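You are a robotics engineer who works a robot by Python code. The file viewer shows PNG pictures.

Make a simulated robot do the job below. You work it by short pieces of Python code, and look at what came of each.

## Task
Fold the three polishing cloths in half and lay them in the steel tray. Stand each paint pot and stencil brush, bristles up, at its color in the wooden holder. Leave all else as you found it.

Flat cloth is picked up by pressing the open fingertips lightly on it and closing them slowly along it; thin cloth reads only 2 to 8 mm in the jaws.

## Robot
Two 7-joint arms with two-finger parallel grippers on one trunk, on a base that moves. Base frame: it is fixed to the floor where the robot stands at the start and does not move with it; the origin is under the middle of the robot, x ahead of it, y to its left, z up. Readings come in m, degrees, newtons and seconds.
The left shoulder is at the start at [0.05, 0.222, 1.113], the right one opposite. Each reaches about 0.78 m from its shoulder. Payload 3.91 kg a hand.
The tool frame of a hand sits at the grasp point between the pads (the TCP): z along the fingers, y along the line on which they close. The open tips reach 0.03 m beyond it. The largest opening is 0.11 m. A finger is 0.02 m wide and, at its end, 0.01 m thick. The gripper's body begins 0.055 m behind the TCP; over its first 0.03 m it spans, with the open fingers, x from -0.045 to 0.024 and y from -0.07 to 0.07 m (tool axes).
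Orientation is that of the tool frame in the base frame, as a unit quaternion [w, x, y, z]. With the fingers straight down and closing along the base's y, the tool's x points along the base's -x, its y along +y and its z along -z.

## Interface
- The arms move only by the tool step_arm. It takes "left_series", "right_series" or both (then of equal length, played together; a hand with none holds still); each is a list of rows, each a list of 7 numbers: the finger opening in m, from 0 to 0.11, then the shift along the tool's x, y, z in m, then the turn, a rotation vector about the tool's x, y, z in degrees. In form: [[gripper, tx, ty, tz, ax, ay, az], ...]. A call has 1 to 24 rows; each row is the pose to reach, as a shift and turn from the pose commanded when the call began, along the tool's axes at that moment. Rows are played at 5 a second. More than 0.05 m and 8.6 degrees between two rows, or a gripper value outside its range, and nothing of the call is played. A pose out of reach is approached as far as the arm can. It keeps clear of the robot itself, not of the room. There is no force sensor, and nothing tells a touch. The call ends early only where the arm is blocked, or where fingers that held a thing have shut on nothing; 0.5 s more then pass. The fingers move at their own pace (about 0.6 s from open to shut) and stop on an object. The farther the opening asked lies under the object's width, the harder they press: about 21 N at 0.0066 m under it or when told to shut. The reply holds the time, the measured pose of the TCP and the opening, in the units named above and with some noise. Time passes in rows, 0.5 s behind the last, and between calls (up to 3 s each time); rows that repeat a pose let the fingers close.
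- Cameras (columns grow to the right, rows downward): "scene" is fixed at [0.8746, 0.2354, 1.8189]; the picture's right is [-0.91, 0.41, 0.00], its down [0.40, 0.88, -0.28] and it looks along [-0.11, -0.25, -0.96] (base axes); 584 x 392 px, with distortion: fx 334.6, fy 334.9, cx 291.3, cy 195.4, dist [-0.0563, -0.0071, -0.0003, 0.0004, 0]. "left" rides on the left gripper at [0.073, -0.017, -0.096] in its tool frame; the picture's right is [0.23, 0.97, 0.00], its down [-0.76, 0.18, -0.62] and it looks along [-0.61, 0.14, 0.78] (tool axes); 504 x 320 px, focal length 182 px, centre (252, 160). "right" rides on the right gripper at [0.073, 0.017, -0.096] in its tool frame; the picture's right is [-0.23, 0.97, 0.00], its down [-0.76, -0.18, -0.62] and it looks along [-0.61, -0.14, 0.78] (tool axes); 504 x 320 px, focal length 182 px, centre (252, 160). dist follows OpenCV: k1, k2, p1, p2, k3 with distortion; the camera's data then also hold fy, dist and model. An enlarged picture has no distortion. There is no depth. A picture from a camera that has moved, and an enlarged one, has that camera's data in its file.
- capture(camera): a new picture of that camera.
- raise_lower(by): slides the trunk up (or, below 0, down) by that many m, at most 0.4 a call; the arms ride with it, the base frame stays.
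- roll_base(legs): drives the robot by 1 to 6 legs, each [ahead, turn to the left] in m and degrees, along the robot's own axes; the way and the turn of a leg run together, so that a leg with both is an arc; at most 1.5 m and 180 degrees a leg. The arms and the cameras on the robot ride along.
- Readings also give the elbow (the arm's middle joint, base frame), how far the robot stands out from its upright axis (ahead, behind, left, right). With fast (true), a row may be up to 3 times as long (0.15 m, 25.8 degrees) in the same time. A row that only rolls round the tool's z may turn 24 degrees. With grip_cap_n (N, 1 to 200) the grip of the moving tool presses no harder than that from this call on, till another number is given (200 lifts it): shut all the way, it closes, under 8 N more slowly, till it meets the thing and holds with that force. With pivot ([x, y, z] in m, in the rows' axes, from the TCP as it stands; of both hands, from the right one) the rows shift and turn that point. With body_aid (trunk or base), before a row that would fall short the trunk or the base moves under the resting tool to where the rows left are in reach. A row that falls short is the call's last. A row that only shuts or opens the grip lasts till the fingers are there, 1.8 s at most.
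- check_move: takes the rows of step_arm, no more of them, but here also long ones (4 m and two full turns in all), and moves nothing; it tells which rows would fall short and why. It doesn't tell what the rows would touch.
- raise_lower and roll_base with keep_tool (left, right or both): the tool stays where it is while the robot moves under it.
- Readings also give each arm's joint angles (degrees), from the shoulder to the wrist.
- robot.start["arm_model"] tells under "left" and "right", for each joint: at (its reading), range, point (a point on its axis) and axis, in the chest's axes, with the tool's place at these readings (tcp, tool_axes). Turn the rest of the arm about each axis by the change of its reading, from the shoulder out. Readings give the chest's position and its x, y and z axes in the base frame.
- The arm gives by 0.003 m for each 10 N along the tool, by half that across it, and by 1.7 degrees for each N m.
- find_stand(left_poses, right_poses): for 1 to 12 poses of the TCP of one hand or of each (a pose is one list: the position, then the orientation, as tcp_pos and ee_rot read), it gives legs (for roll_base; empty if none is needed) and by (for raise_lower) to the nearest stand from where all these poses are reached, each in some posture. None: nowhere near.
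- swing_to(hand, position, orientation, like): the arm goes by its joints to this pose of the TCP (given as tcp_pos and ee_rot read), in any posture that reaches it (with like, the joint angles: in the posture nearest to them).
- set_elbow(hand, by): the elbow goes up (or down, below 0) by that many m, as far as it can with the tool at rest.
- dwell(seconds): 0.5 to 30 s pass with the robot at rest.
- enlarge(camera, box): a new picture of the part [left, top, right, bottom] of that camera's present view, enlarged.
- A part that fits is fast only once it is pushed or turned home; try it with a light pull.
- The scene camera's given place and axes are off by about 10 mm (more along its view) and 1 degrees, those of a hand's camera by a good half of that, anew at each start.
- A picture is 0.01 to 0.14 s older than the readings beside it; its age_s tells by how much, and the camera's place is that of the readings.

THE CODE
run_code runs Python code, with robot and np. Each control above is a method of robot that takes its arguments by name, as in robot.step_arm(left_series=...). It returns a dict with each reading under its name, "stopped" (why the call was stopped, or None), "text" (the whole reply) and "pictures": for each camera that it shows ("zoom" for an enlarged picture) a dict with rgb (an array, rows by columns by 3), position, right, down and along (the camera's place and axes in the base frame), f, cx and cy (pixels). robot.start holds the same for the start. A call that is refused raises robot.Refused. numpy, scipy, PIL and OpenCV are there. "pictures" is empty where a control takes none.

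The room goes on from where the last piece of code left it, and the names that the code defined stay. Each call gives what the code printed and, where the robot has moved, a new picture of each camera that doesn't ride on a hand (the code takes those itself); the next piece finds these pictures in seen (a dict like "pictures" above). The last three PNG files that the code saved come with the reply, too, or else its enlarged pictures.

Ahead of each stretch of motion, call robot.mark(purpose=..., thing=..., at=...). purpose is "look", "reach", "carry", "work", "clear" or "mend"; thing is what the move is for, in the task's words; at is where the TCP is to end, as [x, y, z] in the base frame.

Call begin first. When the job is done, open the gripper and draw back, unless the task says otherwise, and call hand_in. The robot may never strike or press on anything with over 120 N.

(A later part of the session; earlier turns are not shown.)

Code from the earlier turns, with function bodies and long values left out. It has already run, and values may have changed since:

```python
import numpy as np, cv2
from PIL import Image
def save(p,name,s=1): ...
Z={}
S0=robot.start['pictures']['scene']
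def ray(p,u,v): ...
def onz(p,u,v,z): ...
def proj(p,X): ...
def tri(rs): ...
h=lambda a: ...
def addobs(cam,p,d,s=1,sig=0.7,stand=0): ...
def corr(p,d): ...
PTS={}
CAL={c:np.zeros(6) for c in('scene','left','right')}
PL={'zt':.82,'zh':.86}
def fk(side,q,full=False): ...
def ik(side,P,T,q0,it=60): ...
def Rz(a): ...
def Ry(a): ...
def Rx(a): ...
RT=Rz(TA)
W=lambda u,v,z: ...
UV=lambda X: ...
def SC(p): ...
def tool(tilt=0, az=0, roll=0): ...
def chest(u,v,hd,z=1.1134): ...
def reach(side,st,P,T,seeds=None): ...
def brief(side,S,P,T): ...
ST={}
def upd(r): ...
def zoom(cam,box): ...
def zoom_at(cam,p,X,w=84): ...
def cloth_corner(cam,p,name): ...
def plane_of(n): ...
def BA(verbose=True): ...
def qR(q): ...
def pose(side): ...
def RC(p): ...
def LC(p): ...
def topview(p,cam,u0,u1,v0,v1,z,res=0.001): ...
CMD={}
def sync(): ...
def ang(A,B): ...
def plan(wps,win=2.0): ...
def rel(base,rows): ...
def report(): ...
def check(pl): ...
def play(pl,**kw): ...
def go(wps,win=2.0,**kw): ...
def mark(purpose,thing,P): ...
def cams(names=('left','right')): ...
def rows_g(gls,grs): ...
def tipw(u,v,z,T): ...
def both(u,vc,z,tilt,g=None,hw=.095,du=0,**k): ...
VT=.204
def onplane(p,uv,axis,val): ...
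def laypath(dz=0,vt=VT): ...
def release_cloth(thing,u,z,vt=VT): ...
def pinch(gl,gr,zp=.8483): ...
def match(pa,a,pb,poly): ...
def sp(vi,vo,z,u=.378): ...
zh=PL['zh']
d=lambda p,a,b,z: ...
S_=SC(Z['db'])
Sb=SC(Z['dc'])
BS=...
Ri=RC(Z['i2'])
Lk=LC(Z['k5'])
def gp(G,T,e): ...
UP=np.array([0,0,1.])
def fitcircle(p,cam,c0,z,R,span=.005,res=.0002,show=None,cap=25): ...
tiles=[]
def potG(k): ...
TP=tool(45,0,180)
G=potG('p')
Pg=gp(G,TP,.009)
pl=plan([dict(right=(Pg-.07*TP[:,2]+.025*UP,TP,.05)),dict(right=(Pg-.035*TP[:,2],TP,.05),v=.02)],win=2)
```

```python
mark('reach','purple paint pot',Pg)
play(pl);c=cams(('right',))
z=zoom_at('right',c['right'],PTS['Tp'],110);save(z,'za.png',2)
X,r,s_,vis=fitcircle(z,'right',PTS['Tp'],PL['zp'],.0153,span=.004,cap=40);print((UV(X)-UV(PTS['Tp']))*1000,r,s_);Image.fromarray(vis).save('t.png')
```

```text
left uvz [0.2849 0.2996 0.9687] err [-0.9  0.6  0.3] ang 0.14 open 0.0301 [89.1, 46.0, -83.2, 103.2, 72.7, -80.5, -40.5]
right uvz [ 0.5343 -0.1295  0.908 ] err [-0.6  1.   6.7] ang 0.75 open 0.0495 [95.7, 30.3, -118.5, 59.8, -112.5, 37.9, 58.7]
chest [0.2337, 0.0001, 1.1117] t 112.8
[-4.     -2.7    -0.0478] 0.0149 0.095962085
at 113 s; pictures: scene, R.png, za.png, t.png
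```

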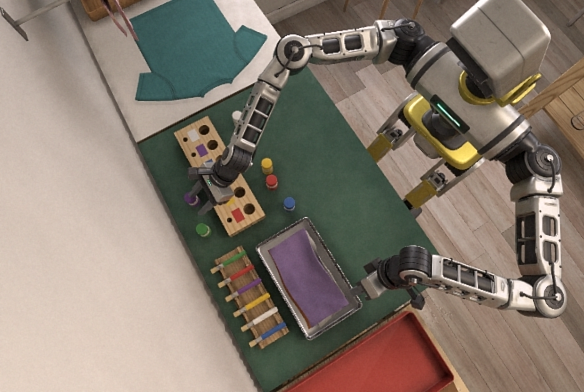

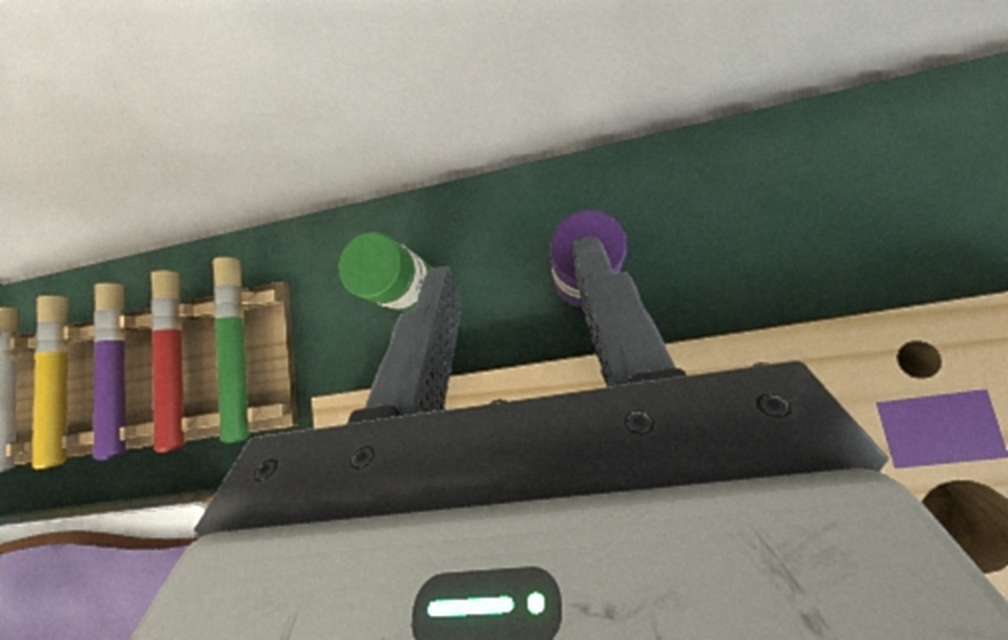

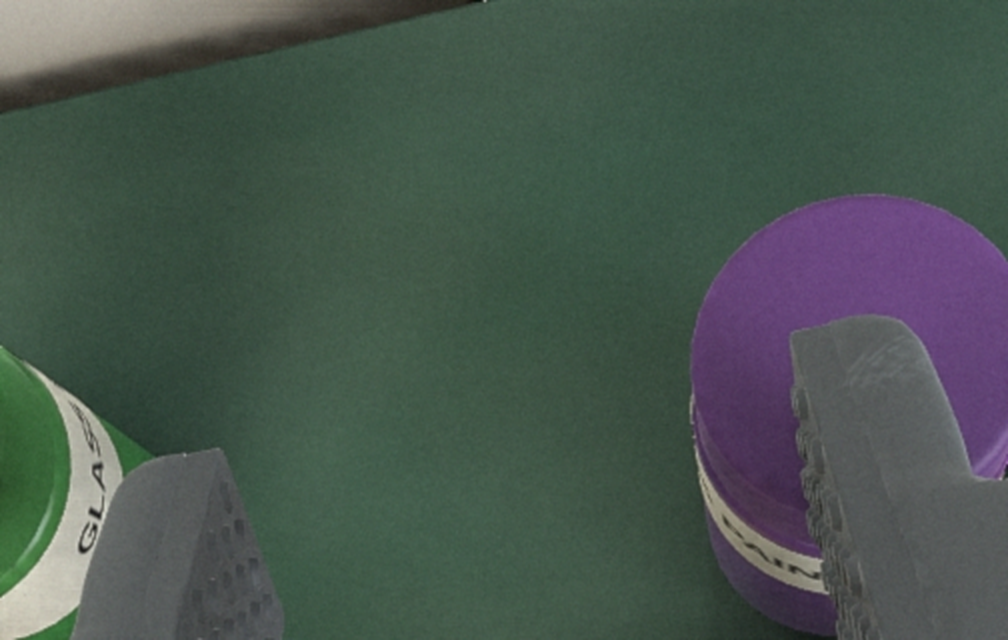

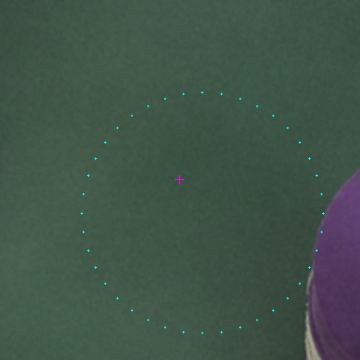

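```python
save(zoom('scene',[170,165,250,245]),'za.png',2)
z=zoom('right',[250,90,340,165]);save(z,'zb.png',2)
print(UV(onz(RC(c['right']),*h((590,243)),PL['zp'])),UV(onz(RC(c['right']),*h((372,266)),PL['zp'])),UV(PTS['Tg']))
for P,T,g in pl['right']: print(UV(P+.03*T[:,2]),round(g,3),(RT.T@T[:,1]).round(2))
```

```text
[ 0.565  -0.1638  0.8776] [ 0.575  -0.0632  0.8776] [ 0.5755 -0.0605  0.8775]
[0.303  0.104  0.9407] 0.03 [ 0.91 -0.03  0.41]
[0.3166 0.0905 0.9399] 0.032 [ 0.9  -0.12  0.42]
[0.3359 0.0712 0.9389] 0.033 [ 0.87 -0.25  0.43]
[0.3554 0.0517 0.9379] 0.035 [ 0.82 -0.37  0.43]
[0.3749 0.0321 0.9369] 0.037 [ 0.77 -0.49  0.41]
[0.3945 0.0124 0.936 ] 0.038 [ 0.7  -0.6   0.39]
[ 0.414  -0.0075  0.9351] 0.04 [ 0.62 -0.7   0.36]
[ 0.4335 -0.0275  0.9342] 0.042 [ 0.53 -0.79  0.32]
[ 0.453  -0.0477  0.9334] 0.043 [ 0.43 -0.86  0.27]
[ 0.4725 -0.068   0.9325] 0.045 [ 0.33 -0.92  0.21]
[ 0.4918 -0.0884  0.9317] 0.047 [ 0.22 -0.96  0.15]
[ 0.5112 -0.1089  0.9308] 0.048 [ 0.11 -0.99  0.08]
[ 0.5277 -0.1242  0.9257] 0.049 [ 0.03 -1.    0.02]
[ 0.5394 -0.1304  0.9134] 0.05 [ 0. -1.  0.]
[ 0.548  -0.1305  0.8965] 0.05 [ 0. -1.  0.]
[ 0.554  -0.1305  0.8845] 0.05 [ 0. -1.  0.]
[ 0.5561 -0.1305  0.88  ] 0.05 [ 0. -1.  0.]
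at 113 s; pictures: za.png, zb.png
```

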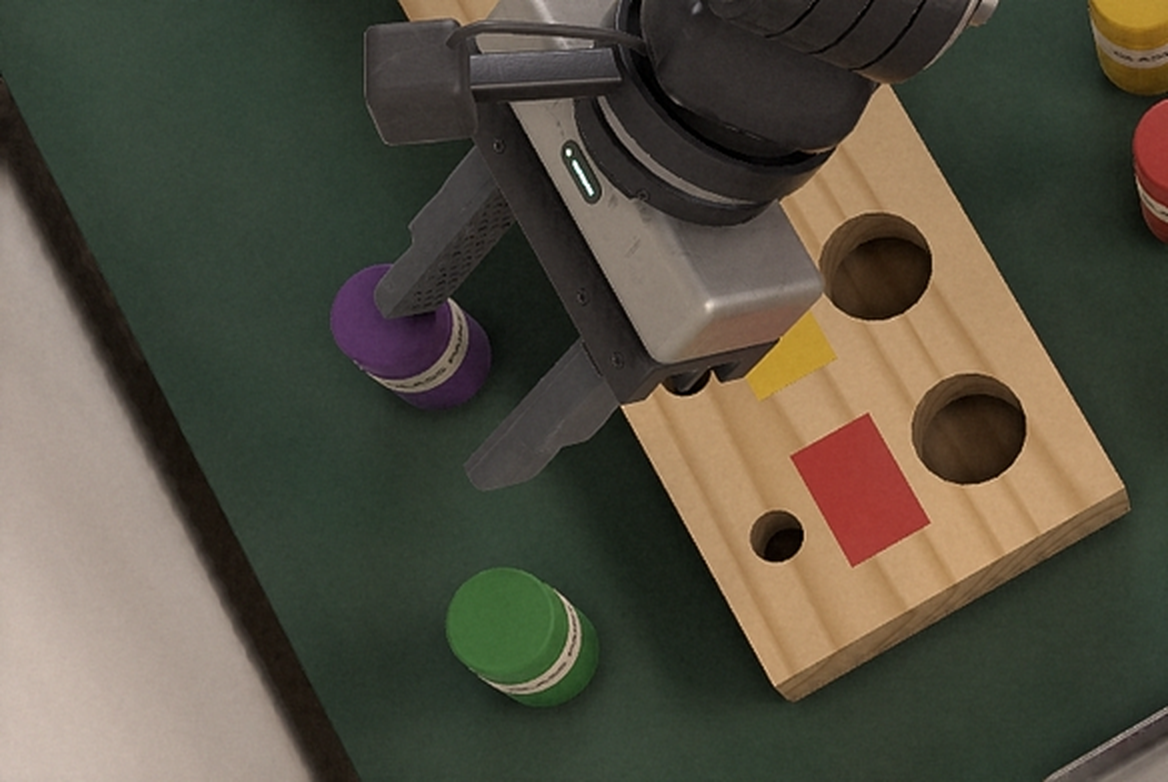

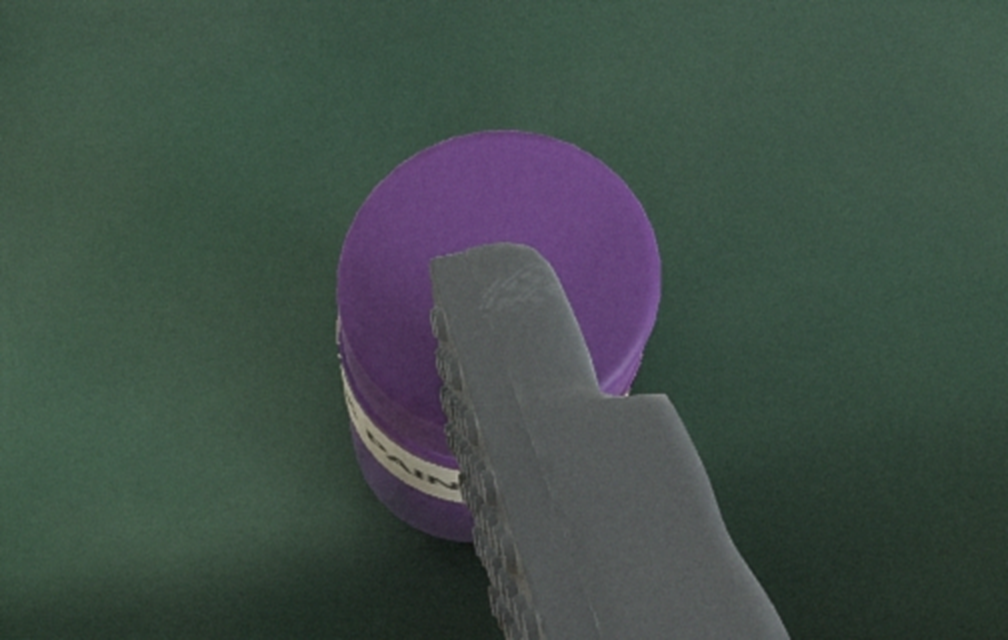

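```python
mark('mend','purple paint pot',gp(W(.565,-.164,.8615),TP,.009))
P0=CMD['right'][0]
go([dict(right=(P0+.026*UP,TP,.05),v=.008),dict(right=(P0+.03*UP+RT@[-.018,-.033,0],TP,.05),v=.012)],win=1)
c=cams(('right',))
def lid(k,z0=None,span=.005,guess=None):
    g=PTS['T'+k] if guess is None else guess
    z=zoom_at('right',c['right'],g,84)
    X,r,s_,vis=fitcircle(z,'right',g,g[2],.0153,span=span,cap=60);print('lid',k,UV(X),(UV(X)-UV(g))*1000,r,round(s_,2))
    return X,vis
X,v1=lid('p',guess=W(.565,-.164,PL['zp']))
z=zoom_at('scene',S0,X,98);X2,r,s_,v2=fitcircle(z,'scene',X,PL['zp'],.0153,span=.004,cap=60);print('scene',UV(X2))
X3,r,s_,v3=fitcircle(zoom_at('scene',S0,PTS['Tg'],98),'scene',PTS['Tg'],PL['zp'],.0153,span=.004,cap=60);print('green scene',UV(X3),UV(PTS['Tg']))
Image.fromarray(np.hstack([v1,v2,v3])).save('t.png')
```

```text
left uvz [0.2859 0.2994 0.9682] err [ 0.1  0.4 -0.2] ang 0.25 open 0.0301 [89.2, 46.0, -83.2, 103.2, 72.8, -80.6, -40.5]
right uvz [ 0.5166 -0.1625  0.9312] err [-0.3  1.  -0.1] ang 0.24 open 0.0495 [100.0, 38.4, -118.1, 68.9, -112.8, 39.9, 57.2]
chest [0.2349, -0.0001, 1.1115] t 114.7
lid p [ 0.5613 -0.1637  0.8776] [-3.7  0.3  0. ] 0.015899999999999997 0.48
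scene [ 0.5624 -0.162   0.8776]
green scene [ 0.5742 -0.0565  0.8776] [ 0.5755 -0.0605  0.8775]
at 115 s; pictures: scene, R.png, t.png
```

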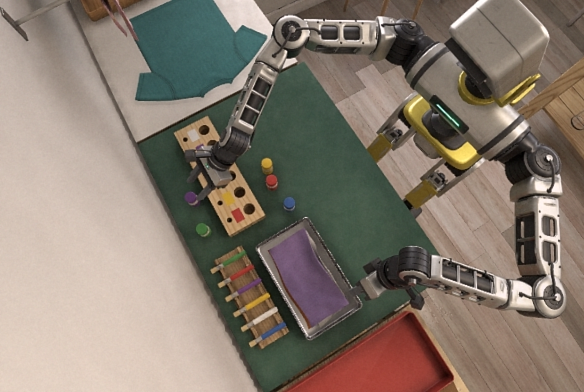

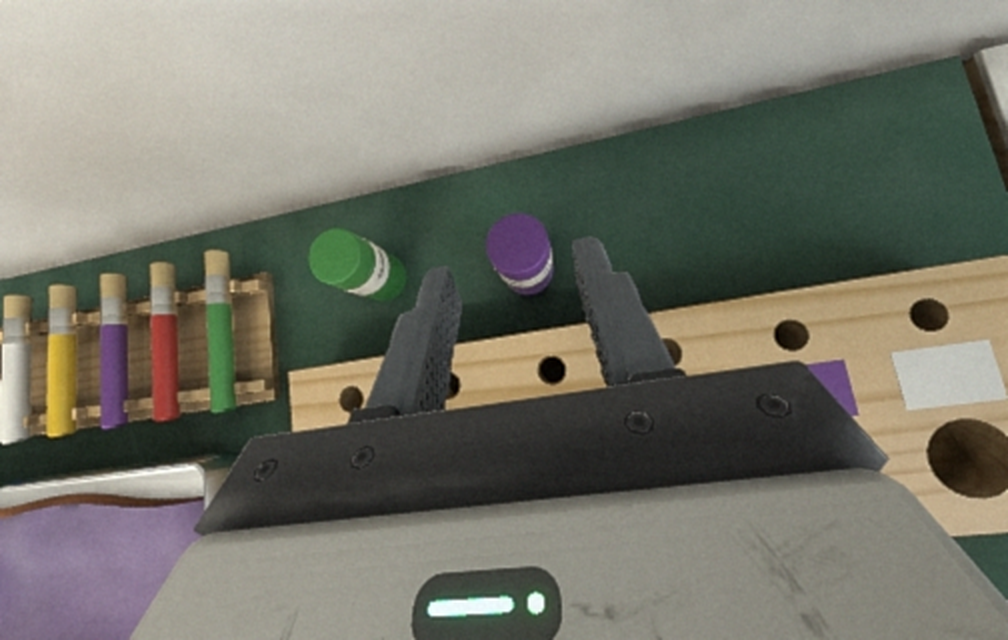

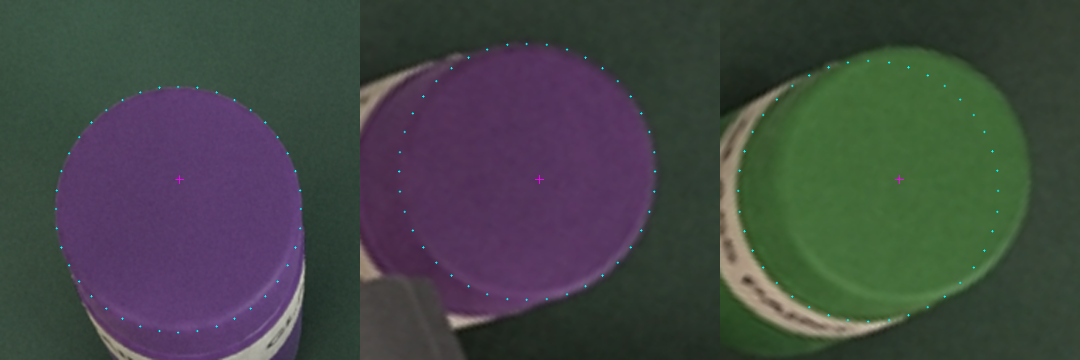

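```python
def holes(names,side='right',span=.004):
    out=[];tl=[]
    for n in names:
        z=zoom_at(side,c[side],PTS[n],84)
        X,r,s_,vis=fitcircle(z,side,PTS[n],PTS[n][2],{'H':.0178,'B':.0083}[n[0]],span=span,cap=120)
        d_=UV(X)-UV(PTS[n]);print(n,(d_[:2]*1000).round(1),round(r,4),round(float(s_),2));out.append(d_);tl.append(vis)
    return np.array(out),tl
d_,tl=holes(['Br','Bg','Bp','Bw','Hw'])
Xg,vg=lid('g')
Image.fromarray(np.vstack([np.hstack(tl[:3]),np.hstack(tl[3:]+[vg])])).save('t.png')
```

```text
Br [-0.9 -1.6] 0.0081 0.65
Bg [-1.  -1.5] 0.0081 0.82
Bp [-1.  -1.8] 0.0081 0.84
Bw [-1.1 -2.1] 0.0081 0.82
Hw [-1.4 -2.6] 0.0176 0.62
lid g [ 0.5753 -0.0625  0.8775] [-0.2 -2.   0. ] 0.015899999999999997 0.42
at 115 s; pictures: t.png
```

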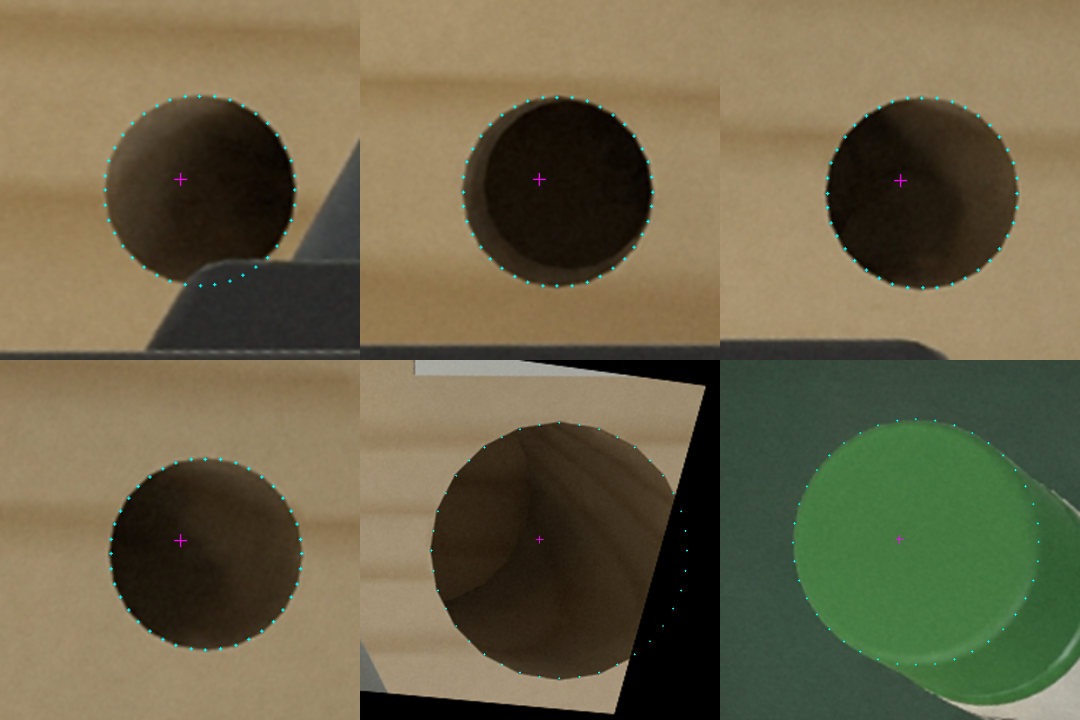

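```python
EG=.009
def pick_pot(name,X,T,g_open=.05):
    G=X-.016*UP;Pg=gp(G,T,EG)
    mark('reach',name,Pg)
    ok=go([dict(right=(Pg-.03*T[:,2],T,g_open),v=.014),dict(right=(Pg,T,g_open),v=.011)],win=1.5)
    if not ok: return False
    err=np.linalg.norm(pose('right')[0]-Pg)
    if err>.003: print('off at grasp',err);return False
    return play({'right':[(Pg,T,.022)]*2})
def pot_pose(H,zb,T): # TCP that puts the pot's bottom centre at H (xy), height zb
    G=np.array([H[0],H[1],zb+.0603-.016]);return gp(G,T,EG)
ok=pick_pot('purple paint pot',X,TP)
c=cams(('right',))
```

```text
left uvz [0.2859 0.2994 0.9682] err [ 0.1  0.4 -0.2] ang 0.25 open 0.0301 [89.2, 46.0, -83.2, 103.2, 72.8, -80.6, -40.5]
right uvz [ 0.5462 -0.1634  0.8764] err [-0.2  0.3 -0.1] ang 0.15 open 0.0495 [91.4, 30.8, -118.5, 52.7, -107.3, 32.2, 50.8]
chest [0.2349, 0.0, 1.1109] t 116.4
left uvz [0.2859 0.2995 0.9682] err [ 0.1  0.5 -0.2] ang 0.25 open 0.0301 [89.2, 46.0, -83.2, 103.2, 72.9, -80.6, -40.5]
right uvz [ 0.5462 -0.163   0.8766] err [-0.2  0.7  0.1] ang 0.14 open 0.0314 [91.4, 30.8, -118.5, 52.7, -107.3, 32.2, 50.8]
chest [0.2349, 0.0001, 1.1109] t 117.2
at 117 s; pictures: scene, R.png
```

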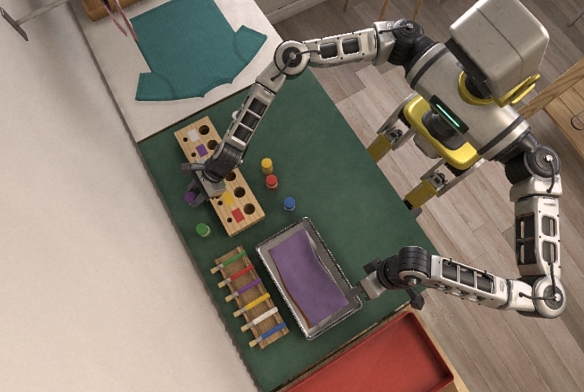

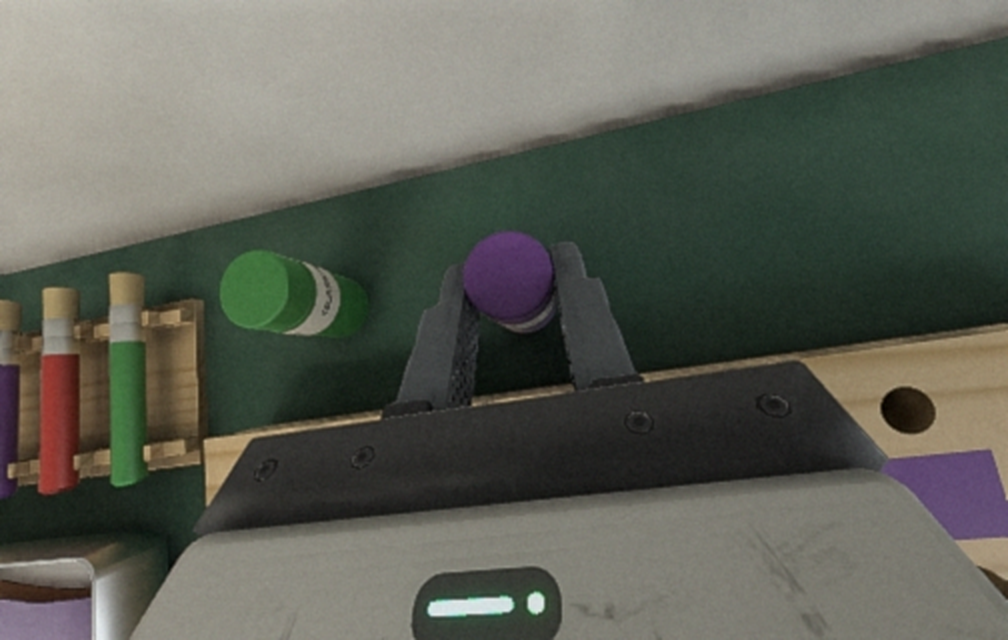

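```python
OFF=RT@np.array([-.001,-.0018,0])
def carry_pot(name,k,T,zlift=.88,via=None):
    H=PTS['H'+k]+OFF;P0,T0_=CMD['right'];zb0=PL['zt']
    wps=[dict(right=(P0+(zlift-zb0)*UP,T0_,None),v=.018),dict(right=(pot_pose(H,zlift,T),T,None),v=.025),dict(right=(pot_pose(H,.868,T),T,None),v=.008)]
    pl=plan(wps,win=2);r=check(pl)
    if 'every row' not in r['text']: return False
    mark('carry',name,pot_pose(H,.829,T))
    return play(pl)
def held_lid(T):
    P,Tm=pose('right');G=P-(EG-.03)*Tm[:,2];top=G+.016*(Tm@T.T@UP)
    z=zoom_at('right',c['right'],top,84)
    X,r,s_,vis=fitcircle(z,'right',top,top[2],.0159,span=.004,cap=60);print('held lid',UV(X),((UV(X)-UV(top))*1000).round(1),r,round(float(s_),2))
    return X,top,vis
carry_pot('purple paint pot','p',TP)
c=cams(('right',))
Xl,top,vl=held_lid(TP)
d_,tl=holes(['Bp','Bb','Bw','Hw','Hb'])
Image.fromarray(np.vstack([np.hstack(tl[:3]),np.hstack(tl[3:]+[vl])])).save('t.png')
```

```text
15 rows: every row is in reach
left uvz [0.2859 0.2995 0.9682] err [ 0.1  0.5 -0.2] ang 0.25 open 0.0301 [89.2, 46.0, -83.2, 103.2, 72.8, -80.6, -40.5]
right uvz [ 0.4134 -0.2894  0.927 ] err [ 0.3  0.3 -0.1] ang 0.15 open 0.0314 [108.0, 69.5, -122.2, 96.0, -121.5, 39.8, 53.5]
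chest [0.235, 0.0, 1.111] t 120.6
held lid [ 0.426  -0.2908  0.9282] [-2.3 -1.4  0. ] 0.0151 0.41
Bp [-0.8 -0.7] 0.0081 0.71
Bb [-0.8 -1.1] 0.0081 0.75
Bw [-0.7 -0.5] 0.0081 0.74
Hw [-0.5 -0.9] 0.0174 0.64
Hb [-0.4 -1.1] 0.0174 0.32
at 121 s; pictures: scene, R.png, t.png
```

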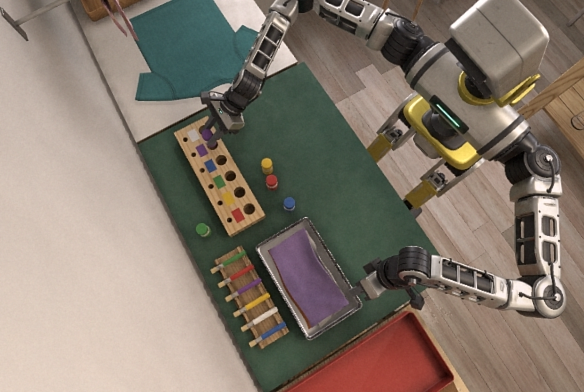

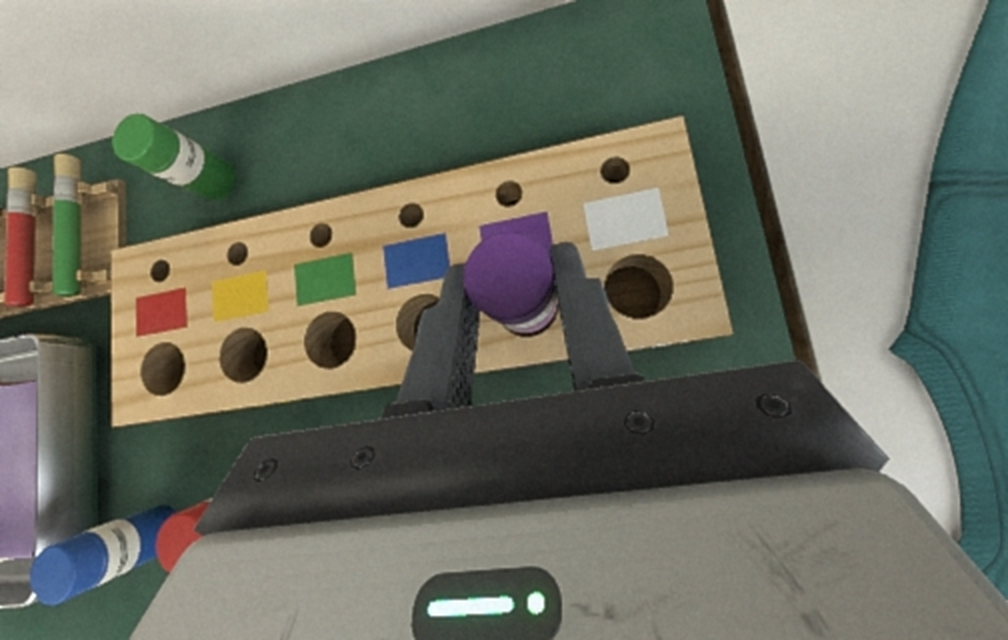

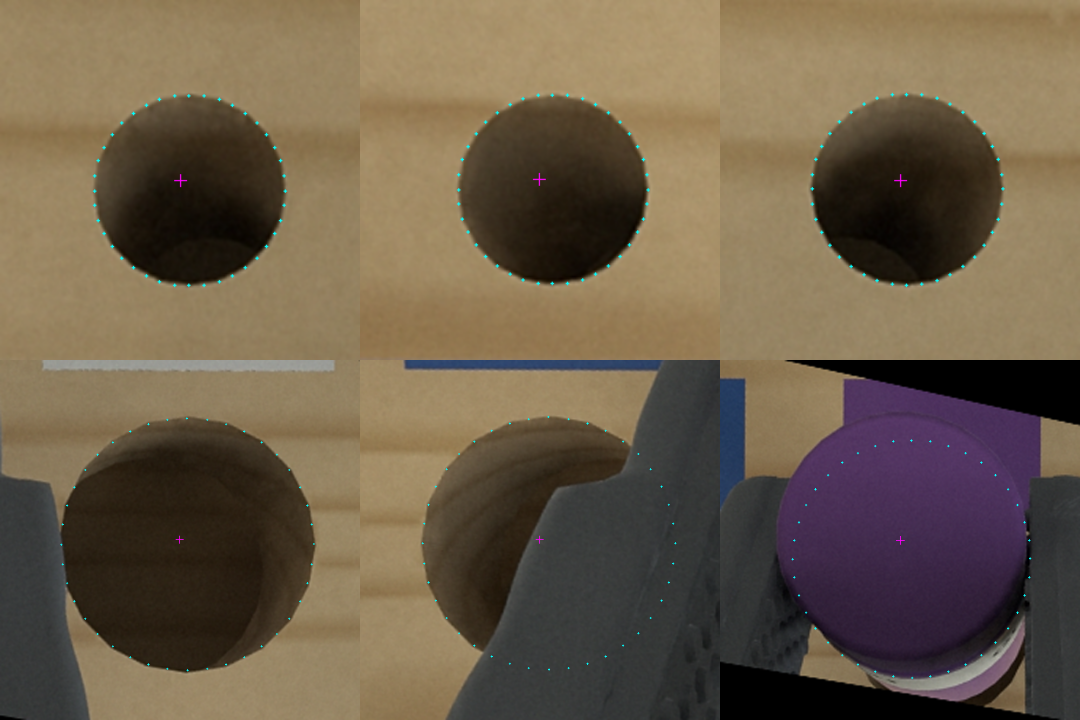

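```python
def insert(name,dxy,z_now,z_in,z_end,tol=.002):
    P,T=CMD['right'];P=P+RT@np.array([dxy[0],dxy[1],0])
    e0=(pose('right')[0]-CMD['right'][0])[2]
    ok=go([dict(right=(P-.005*UP,T,None),n=1),dict(right=(P+(z_in-z_now)*UP,T,None),v=.006)],win=1)
    e=(pose('right')[0]-CMD['right'][0])
    if not ok or e[2]-e0>tol: print('DID NOT ENTER',e);return False
    ok=go([dict(right=(P+(z_end-z_now)*UP,T,None),v=.007)],win=1)
    return ok
ok=insert('purple paint pot',(0,.0008),.868,.849,.8285)
c=cams(('right',))
```

```text
left uvz [0.286  0.2995 0.9681] err [ 0.2  0.5 -0.3] ang 0.25 open 0.0301 [89.2, 46.0, -83.2, 103.2, 72.8, -80.6, -40.5]
right uvz [ 0.4135 -0.2885  0.9087] err [0.4 0.4 0.6] ang 0.15 open 0.0314 [105.0, 68.8, -122.2, 95.4, -124.6, 37.8, 56.4]
chest [0.235, 0.0, 1.111] t 121.9
left uvz [0.286  0.2995 0.9681] err [ 0.2  0.5 -0.3] ang 0.25 open 0.0301 [89.2, 46.0, -83.2, 103.2, 72.8, -80.6, -40.5]
right uvz [ 0.4137 -0.2885  0.8874] err [ 0.6  0.4 -0.2] ang 0.15 open 0.0314 [101.5, 68.0, -122.0, 94.2, -128.2, 35.6, 59.7]
chest [0.235, 0.0, 1.111] t 123.0
at 123 s; pictures: scene, R.png
```

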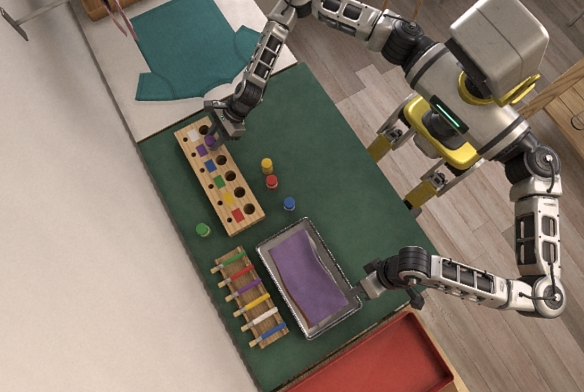

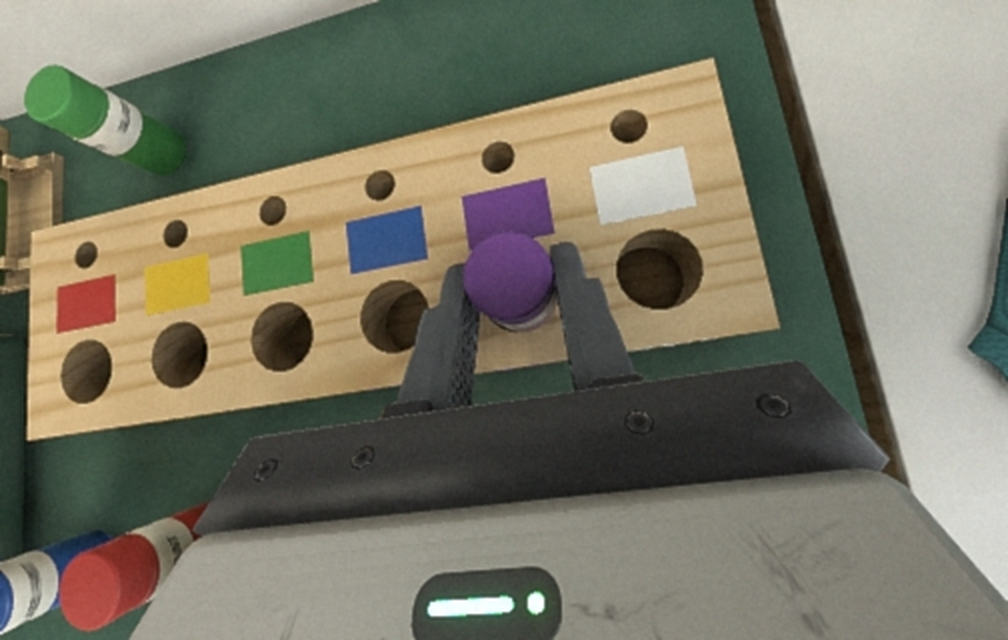

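```python
def release_to(name,nxt,X,T,g_open=.05,g_rel=.046,v=.03):
    P,T0_=CMD['right'];zz_=T0_[:,2]
    up=P-.02*zz_+.05*UP
    mark('clear',name,up)
    ok=go([dict(right=(P,T0_,g_rel),n=1.5),dict(n=.5),dict(right=(up,T0_,g_rel),v=.022)],win=1)
    if not ok or X is None: return ok
    Pg=gp(X-.016*UP,T,EG);pre=Pg-.045*T[:,2]+.032*UP
    mid=pre.copy();mid[2]=max(pre[2],up[2]+.004)
    pl=plan([dict(right=(mid,T,g_open),v=v),dict(right=(pre,T,g_open),v=.01)],win=2)
    r=check({'right':pl['right']+[(Pg,T,g_open)]})
    if 'every row' not in r['text']: return False
    mark('reach',nxt,Pg)
    return play(pl)
TG=tool(45,8,180)
ok=release_to('purple paint pot','green paint pot',Xg,TG)
c=cams(('right',))
Xg,vg=lid('g',guess=Xg,span=.003);Image.fromarray(vg).save('t.png')
```

```text
left uvz [0.2859 0.2995 0.9682] err [ 0.1  0.5 -0.2] ang 0.25 open 0.0301 [89.2, 46.0, -83.2, 103.2, 72.8, -80.6, -40.5]
right uvz [ 0.3988 -0.2881  0.952 ] err [-0.2  0.7  0.2] ang 0.13 open 0.0464 [109.3, 73.1, -118.0, 100.5, -120.0, 45.2, 50.6]
chest [0.2349, 0.0, 1.111] t 125.0
14 rows: every row is in reach
left uvz [0.2859 0.2994 0.9681] err [ 0.1  0.4 -0.3] ang 0.25 open 0.0301 [89.2, 46.0, -83.2, 103.2, 72.9, -80.6, -40.5]
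right uvz [ 0.5294 -0.0686  0.9402] err [0.3 0.4 0. ] ang 0.25 open 0.0494 [97.4, 27.2, -113.4, 61.0, -108.1, 40.5, 50.0]
chest [0.235, 0.0, 1.1109] t 128.0
lid g [ 0.5723 -0.0635  0.8775] [-3. -1.  0.] 0.0161 0.41
at 128 s; pictures: scene, R.png, t.png
```

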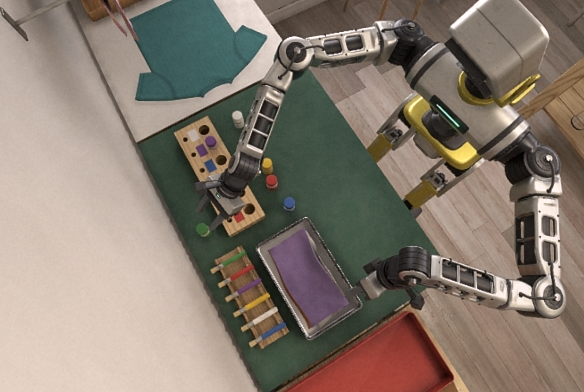

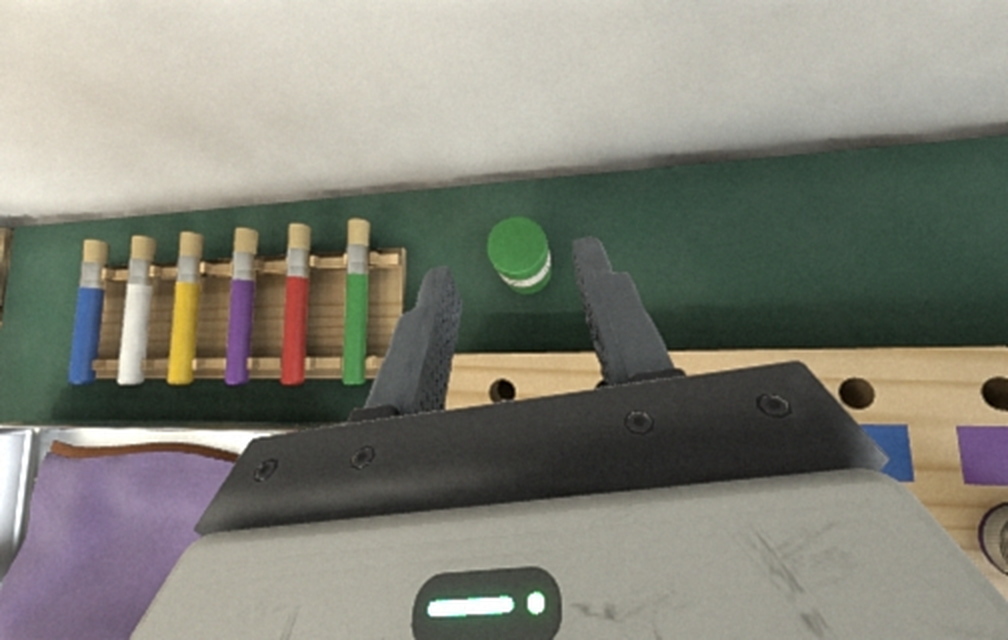

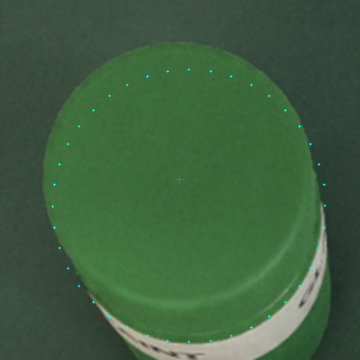

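```python
def fitlid(p,cam,c0w,R=.0159,span=.003,res=.0001):
    z=c0w[2];c0=UV(c0w);m=R+span+.003
    im,us,vs=topview(p,cam,c0[0]-m,c0[0]+m,c0[1]-m,c0[1]+m,z,res)
    g=cv2.GaussianBlur(im.astype(np.float32),(0,0),2.0)
    gx=cv2.Sobel(g,cv2.CV_32F,1,0)/8;gy=cv2.Sobel(g,cv2.CV_32F,0,1)/8
    cp=UV(corr(p,CAL[cam])['position']);aw=c0[:2]-cp[:2];a0=np.arctan2(-aw[0],-aw[1])
    th=a0+np.linspace(-1.5,1.5,70);n=int(span/res);cc=m/res;off=np.arange(-n,n+.1,1.);X0,Y0=np.meshgrid(off+cc,off+cc);sc=np.zeros(X0.shape,np.float32)
    for t in th:
        x=(X0+R/res*np.cos(t)).astype(np.float32);y=(Y0+R/res*np.sin(t)).astype(np.float32)
        gr=cv2.remap(gx,x,y,cv2.INTER_LINEAR)*np.cos(t)+cv2.remap(gy,x,y,cv2.INTER_LINEAR)*np.sin(t)
        sc+=np.sqrt(np.linalg.norm(gr,axis=2))
    i,j=np.unravel_index(sc.argmax(),sc.shape);x,y=X0[i,j],Y0[i,j];vis=im.copy()
    for t in np.linspace(0,6.28,40): cv2.circle(vis,(int(round(x+R/res*np.cos(t))),int(round(y+R/res*np.sin(t)))),1,(0,255,255),-1)
    cv2.drawMarker(vis,(int(cc),int(cc)),(255,0,255),cv2.MARKER_CROSS,10)
    return W(us[0]-y*res,vs[0]-x*res,z),cv2.resize(vis,(360,360))
def lid(k,guess=None,span=.003):
    g=PTS['T'+k]+OFF if guess is None else guess
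    X,vis=fitlid(zoom_at('right',c['right'],g,84),'right',g,span=span);print('lid',k,UV(X),((UV(X)-UV(g))*1000).round(1));return X,vis
def held_lid(T):
    P,Tm=pose('right');G=P-(EG-.03)*Tm[:,2];top=G+.016*(Tm@T.T@UP)
    X,vis=fitlid(zoom_at('right',c['right'],top,100),'right',top,span=.002);print('held lid',UV(X),((UV(X)-UV(top))*1000).round(1));return X,top,vis
Xg,vg=lid('g',guess=W(.5753,-.0625,PL['zp']))
ok=False
if np.linalg.norm(Xg-W(.5758,-.0622,PL['zp']))<.001:
    ok=pick_pot('green paint pot',Xg,TG)
if ok:
    c=cams(('right',));Xl,top,vl=held_lid(TG);INH=pose('right')[1].T@(Xl-top)
    ok=carry_pot('green paint pot','g',TG)
    c=cams(('right',))
    d_,tl=holes(['Bg','Bb','By','Hy'])
    Image.fromarray(np.vstack([np.hstack(tl[:3]),np.hstack(tl[3:]+[vl,vg])])).save('t.png')
else: Image.fromarray(vg).save('t.png')
```

```text
lid g [ 0.5757 -0.0622  0.8776] [0.4 0.3 0. ]
left uvz [0.2859 0.2994 0.9682] err [ 0.1  0.4 -0.2] ang 0.25 open 0.0301 [89.2, 46.0, -83.2, 103.2, 72.9, -80.6, -40.5]
right uvz [ 0.5611 -0.0633  0.8764] err [ 0.1  1.  -0.1] ang 0.21 open 0.0494 [86.3, 17.5, -110.2, 39.4, -102.2, 33.6, 37.8]
chest [0.2349, 0.0, 1.1109] t 130.1
left uvz [0.2859 0.2995 0.9681] err [ 0.1  0.5 -0.3] ang 0.25 open 0.0301 [89.2, 46.0, -83.2, 103.2, 72.9, -80.6, -40.5]
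right uvz [ 0.5611 -0.0633  0.8761] err [ 0.1  1.  -0.4] ang 0.21 open 0.0317 [86.3, 17.5, -110.2, 39.3, -102.1, 33.6, 37.6]
chest [0.235, 0.0, 1.1109] t 130.8
held lid [ 0.5765 -0.0613  0.8773] [ 0.7 -0.   0. ]
15 rows: every row is in reach
left uvz [0.286  0.2995 0.9681] err [ 0.2  0.5 -0.3] ang 0.25 open 0.0301 [89.2, 46.0, -83.2, 103.2, 72.9, -80.6, -40.5]
right uvz [ 0.4142 -0.1715  0.9274] err [0.5 0.1 0.3] ang 0.21 open 0.0317 [104.5, 57.5, -118.5, 100.3, -126.8, 43.5, 63.9]
chest [0.235, 0.0, 1.1109] t 134.1
Bg [-0.4 -1.1] 0.0081 0.77
Bb [-0.4 -1. ] 0.0081 0.76
By [-0.4 -1.3] 0.0081 0.76
Hy [-0.1 -1.3] 0.0174 0.36
at 134 s; pictures: scene, R.png, t.png
```

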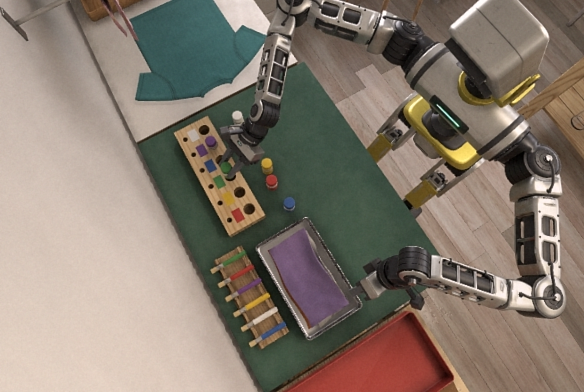

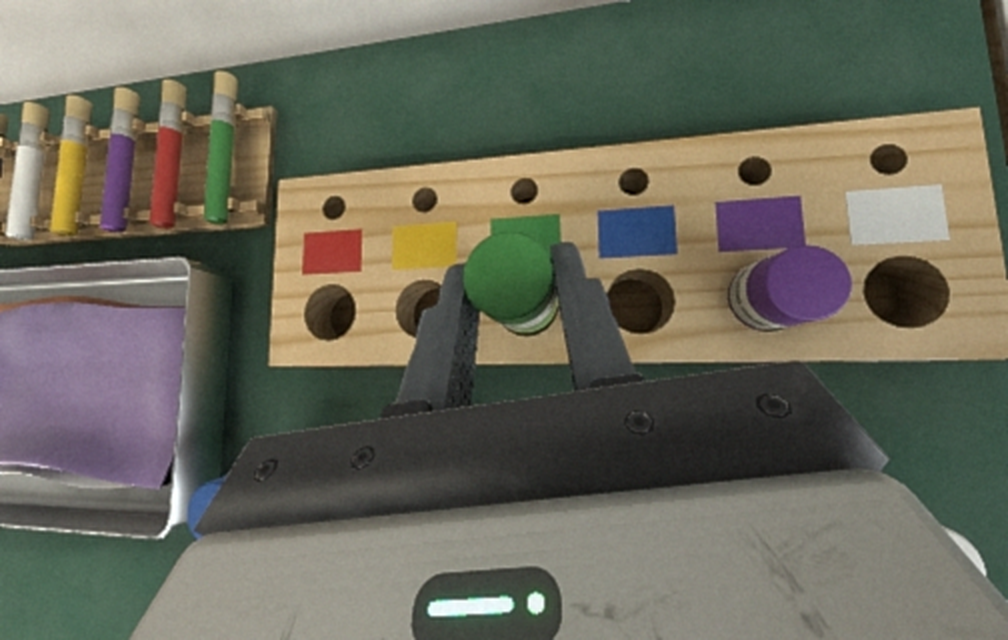

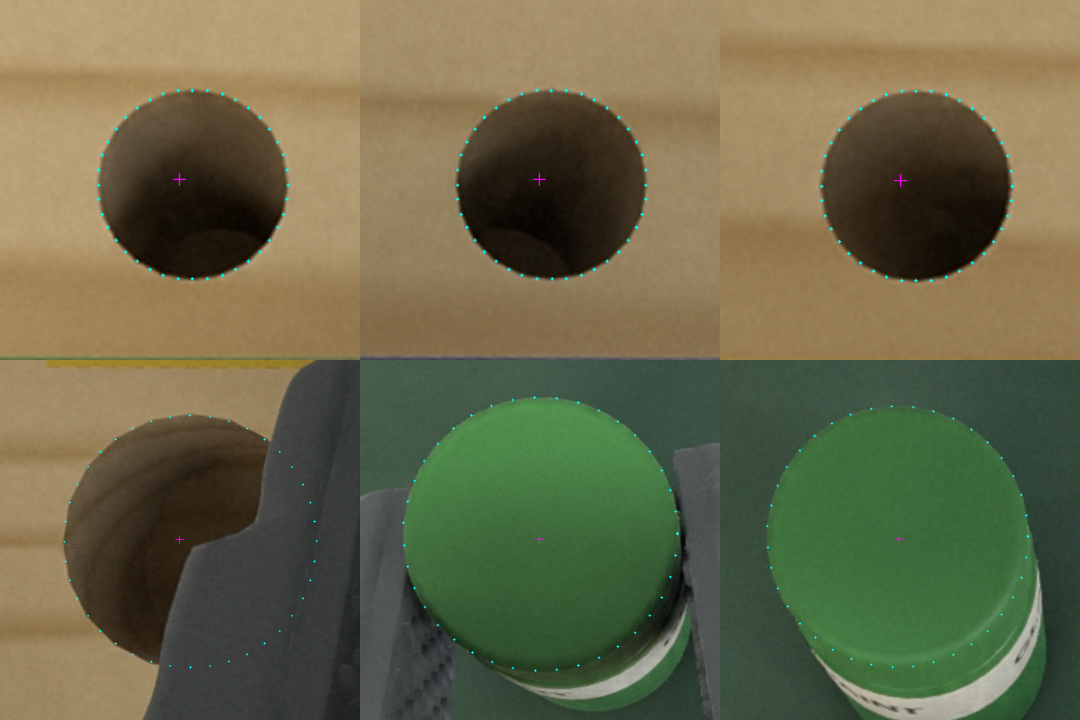

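```python
def align(k,d_,T,INH):
    P,Tm=pose('right');G=P-(EG-.03)*Tm[:,2]+Tm@INH*.7;bot=G-.0443*(Tm@T.T@UP)
    dd=UV(PTS['H'+k])[:2]+np.median(d_,0)[:2]-UV(bot)[:2];print('correction',(dd*1000).round(1));return dd
dd=align('g',d_,TG,INH)
ok=np.abs(dd).max()<.003 and insert('green paint pot',dd,.868,.849,.828)
TN=tool(30,0,180);OFF=RT@np.array([-.0006,-.0013,0])
if ok:
    ok=release_to('green paint pot','yellow paint pot',PTS['Ty']+OFF,TN,g_open=.044)
    c=cams(('right',));Xy,vy=lid('y');Image.fromarray(vy).save('t.png')
```

```text
correction [-0.4  0.5]
left uvz [0.286  0.2995 0.9681] err [ 0.2  0.5 -0.3] ang 0.25 open 0.0301 [89.2, 46.0, -83.2, 103.2, 72.9, -80.6, -40.5]
right uvz [ 0.4138 -0.1711  0.9084] err [0.4 0.1 0.3] ang 0.25 open 0.0317 [101.5, 57.1, -118.3, 99.7, -130.2, 42.3, 66.4]
chest [0.235, 0.0, 1.1109] t 135.4
left uvz [0.286  0.2995 0.9681] err [ 0.2  0.5 -0.3] ang 0.25 open 0.0301 [89.2, 46.0, -83.2, 103.2, 72.9, -80.6, -40.5]
right uvz [ 0.4135 -0.1706  0.8871] err [ 0.2  0.6 -0. ] ang 0.21 open 0.0317 [98.1, 56.5, -117.9, 98.6, -134.0, 40.8, 69.1]
chest [0.235, 0.0, 1.1109] t 136.5
left uvz [0.2859 0.2996 0.9682] err [ 0.1  0.6 -0.2] ang 0.25 open 0.0301 [89.4, 46.0, -83.1, 103.1, 73.0, -80.8, -40.6]
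right uvz [ 0.3992 -0.1722  0.9521] err [-0.1  1.   0.8] ang 0.21 open 0.0467 [108.4, 60.3, -117.9, 104.9, -124.2, 47.3, 62.1]
chest [0.2349, 0.0001, 1.1096] t 138.3
8 rows: every row is in reach
left uvz [0.2859 0.2995 0.9682] err [ 0.1  0.5 -0.2] ang 0.25 open 0.0301 [89.4, 46.0, -83.1, 103.1, 73.0, -80.8, -40.5]
right uvz [ 0.2831 -0.14    0.9515] err [0.6 0.4 0.6] ang 0.21 open 0.0438 [114.1, 60.9, -116.5, 123.9, -113.0, 69.9, 76.0]
chest [0.235, -0.0, 1.1096] t 140.2
lid y [ 0.3159 -0.1398  0.8777] [0.4 0.6 0. ]
at 140 s; pictures: scene, R.png, t.png
```

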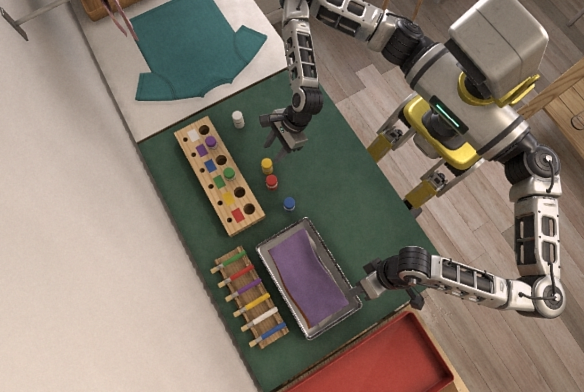

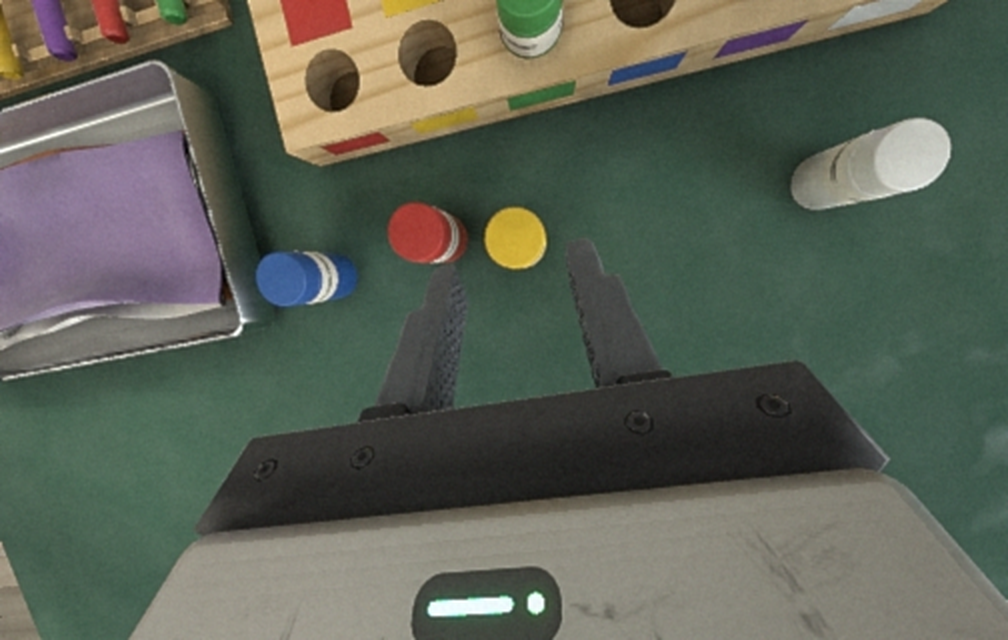

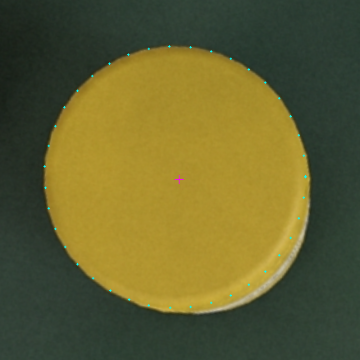

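```python
NAME=dict(y='yellow',r='red',b='blue',w='white',g='green',p='purple')
def fetch(k,X,hs,zlift=.885):
    global c,INH,d_
    nm=NAME[k]+' paint pot'
    if not pick_pot(nm,X,TN,.044): return False
    if not .029<ST['right_opening']<.034: print('grip?');return False
    c=cams(('right',));Xl,top,vl=held_lid(TN);INH=pose('right')[1].T@(Xl-top)
    if not carry_pot(nm,k,TN,zlift): return False
    c=cams(('right',));d_,tl=holes(hs)
    Image.fromarray(np.hstack(tl+[vl])).save('t.png');return True
ok=fetch('y',Xy,['By','Br','Bg'])
if ok: dd=align('y',d_,TN,INH)
```

```text
left uvz [0.2859 0.2996 0.9681] err [ 0.1  0.6 -0.3] ang 0.25 open 0.0301 [89.2, 46.0, -83.2, 103.2, 72.8, -80.6, -40.5]
right uvz [ 0.3057 -0.139   0.88  ] err [0.3 0.8 0.1] ang 0.15 open 0.0438 [103.7, 56.7, -120.1, 117.1, -123.4, 61.4, 80.2]
chest [0.235, 0.0001, 1.1112] t 142.2
left uvz [0.2859 0.2995 0.9682] err [ 0.1  0.5 -0.2] ang 0.25 open 0.0301 [89.2, 46.0, -83.2, 103.2, 72.8, -80.6, -40.5]
right uvz [ 0.3057 -0.1389  0.8801] err [0.3 0.9 0.2] ang 0.08 open 0.0316 [103.7, 56.7, -120.1, 117.1, -123.5, 61.4, 80.2]
chest [0.2349, 0.0, 1.1112] t 143.0
held lid [ 0.3163 -0.1391  0.8779] [ 0.1 -0.2  0. ]
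13 rows: every row is in reach
left uvz [0.286  0.2995 0.9681] err [ 0.2  0.5 -0.3] ang 0.25 open 0.0301 [89.3, 46.0, -83.1, 103.2, 72.9, -80.7, -40.5]
right uvz [ 0.4191 -0.1082  0.9307] err [0.6 0.6 0.2] ang 0.05 open 0.0316 [104.6, 40.9, -114.6, 87.8, -105.2, 59.0, 61.9]
chest [0.235, 0.0, 1.1103] t 145.9
By [-0.7 -1. ] 0.0081 0.79
Br [-0.7 -1.4] 0.0081 0.8
Bg [-0.7 -0.9] 0.0081 0.73
correction [-0.8 -0.1]
at 146 s; pictures: scene, R.png, t.png
```

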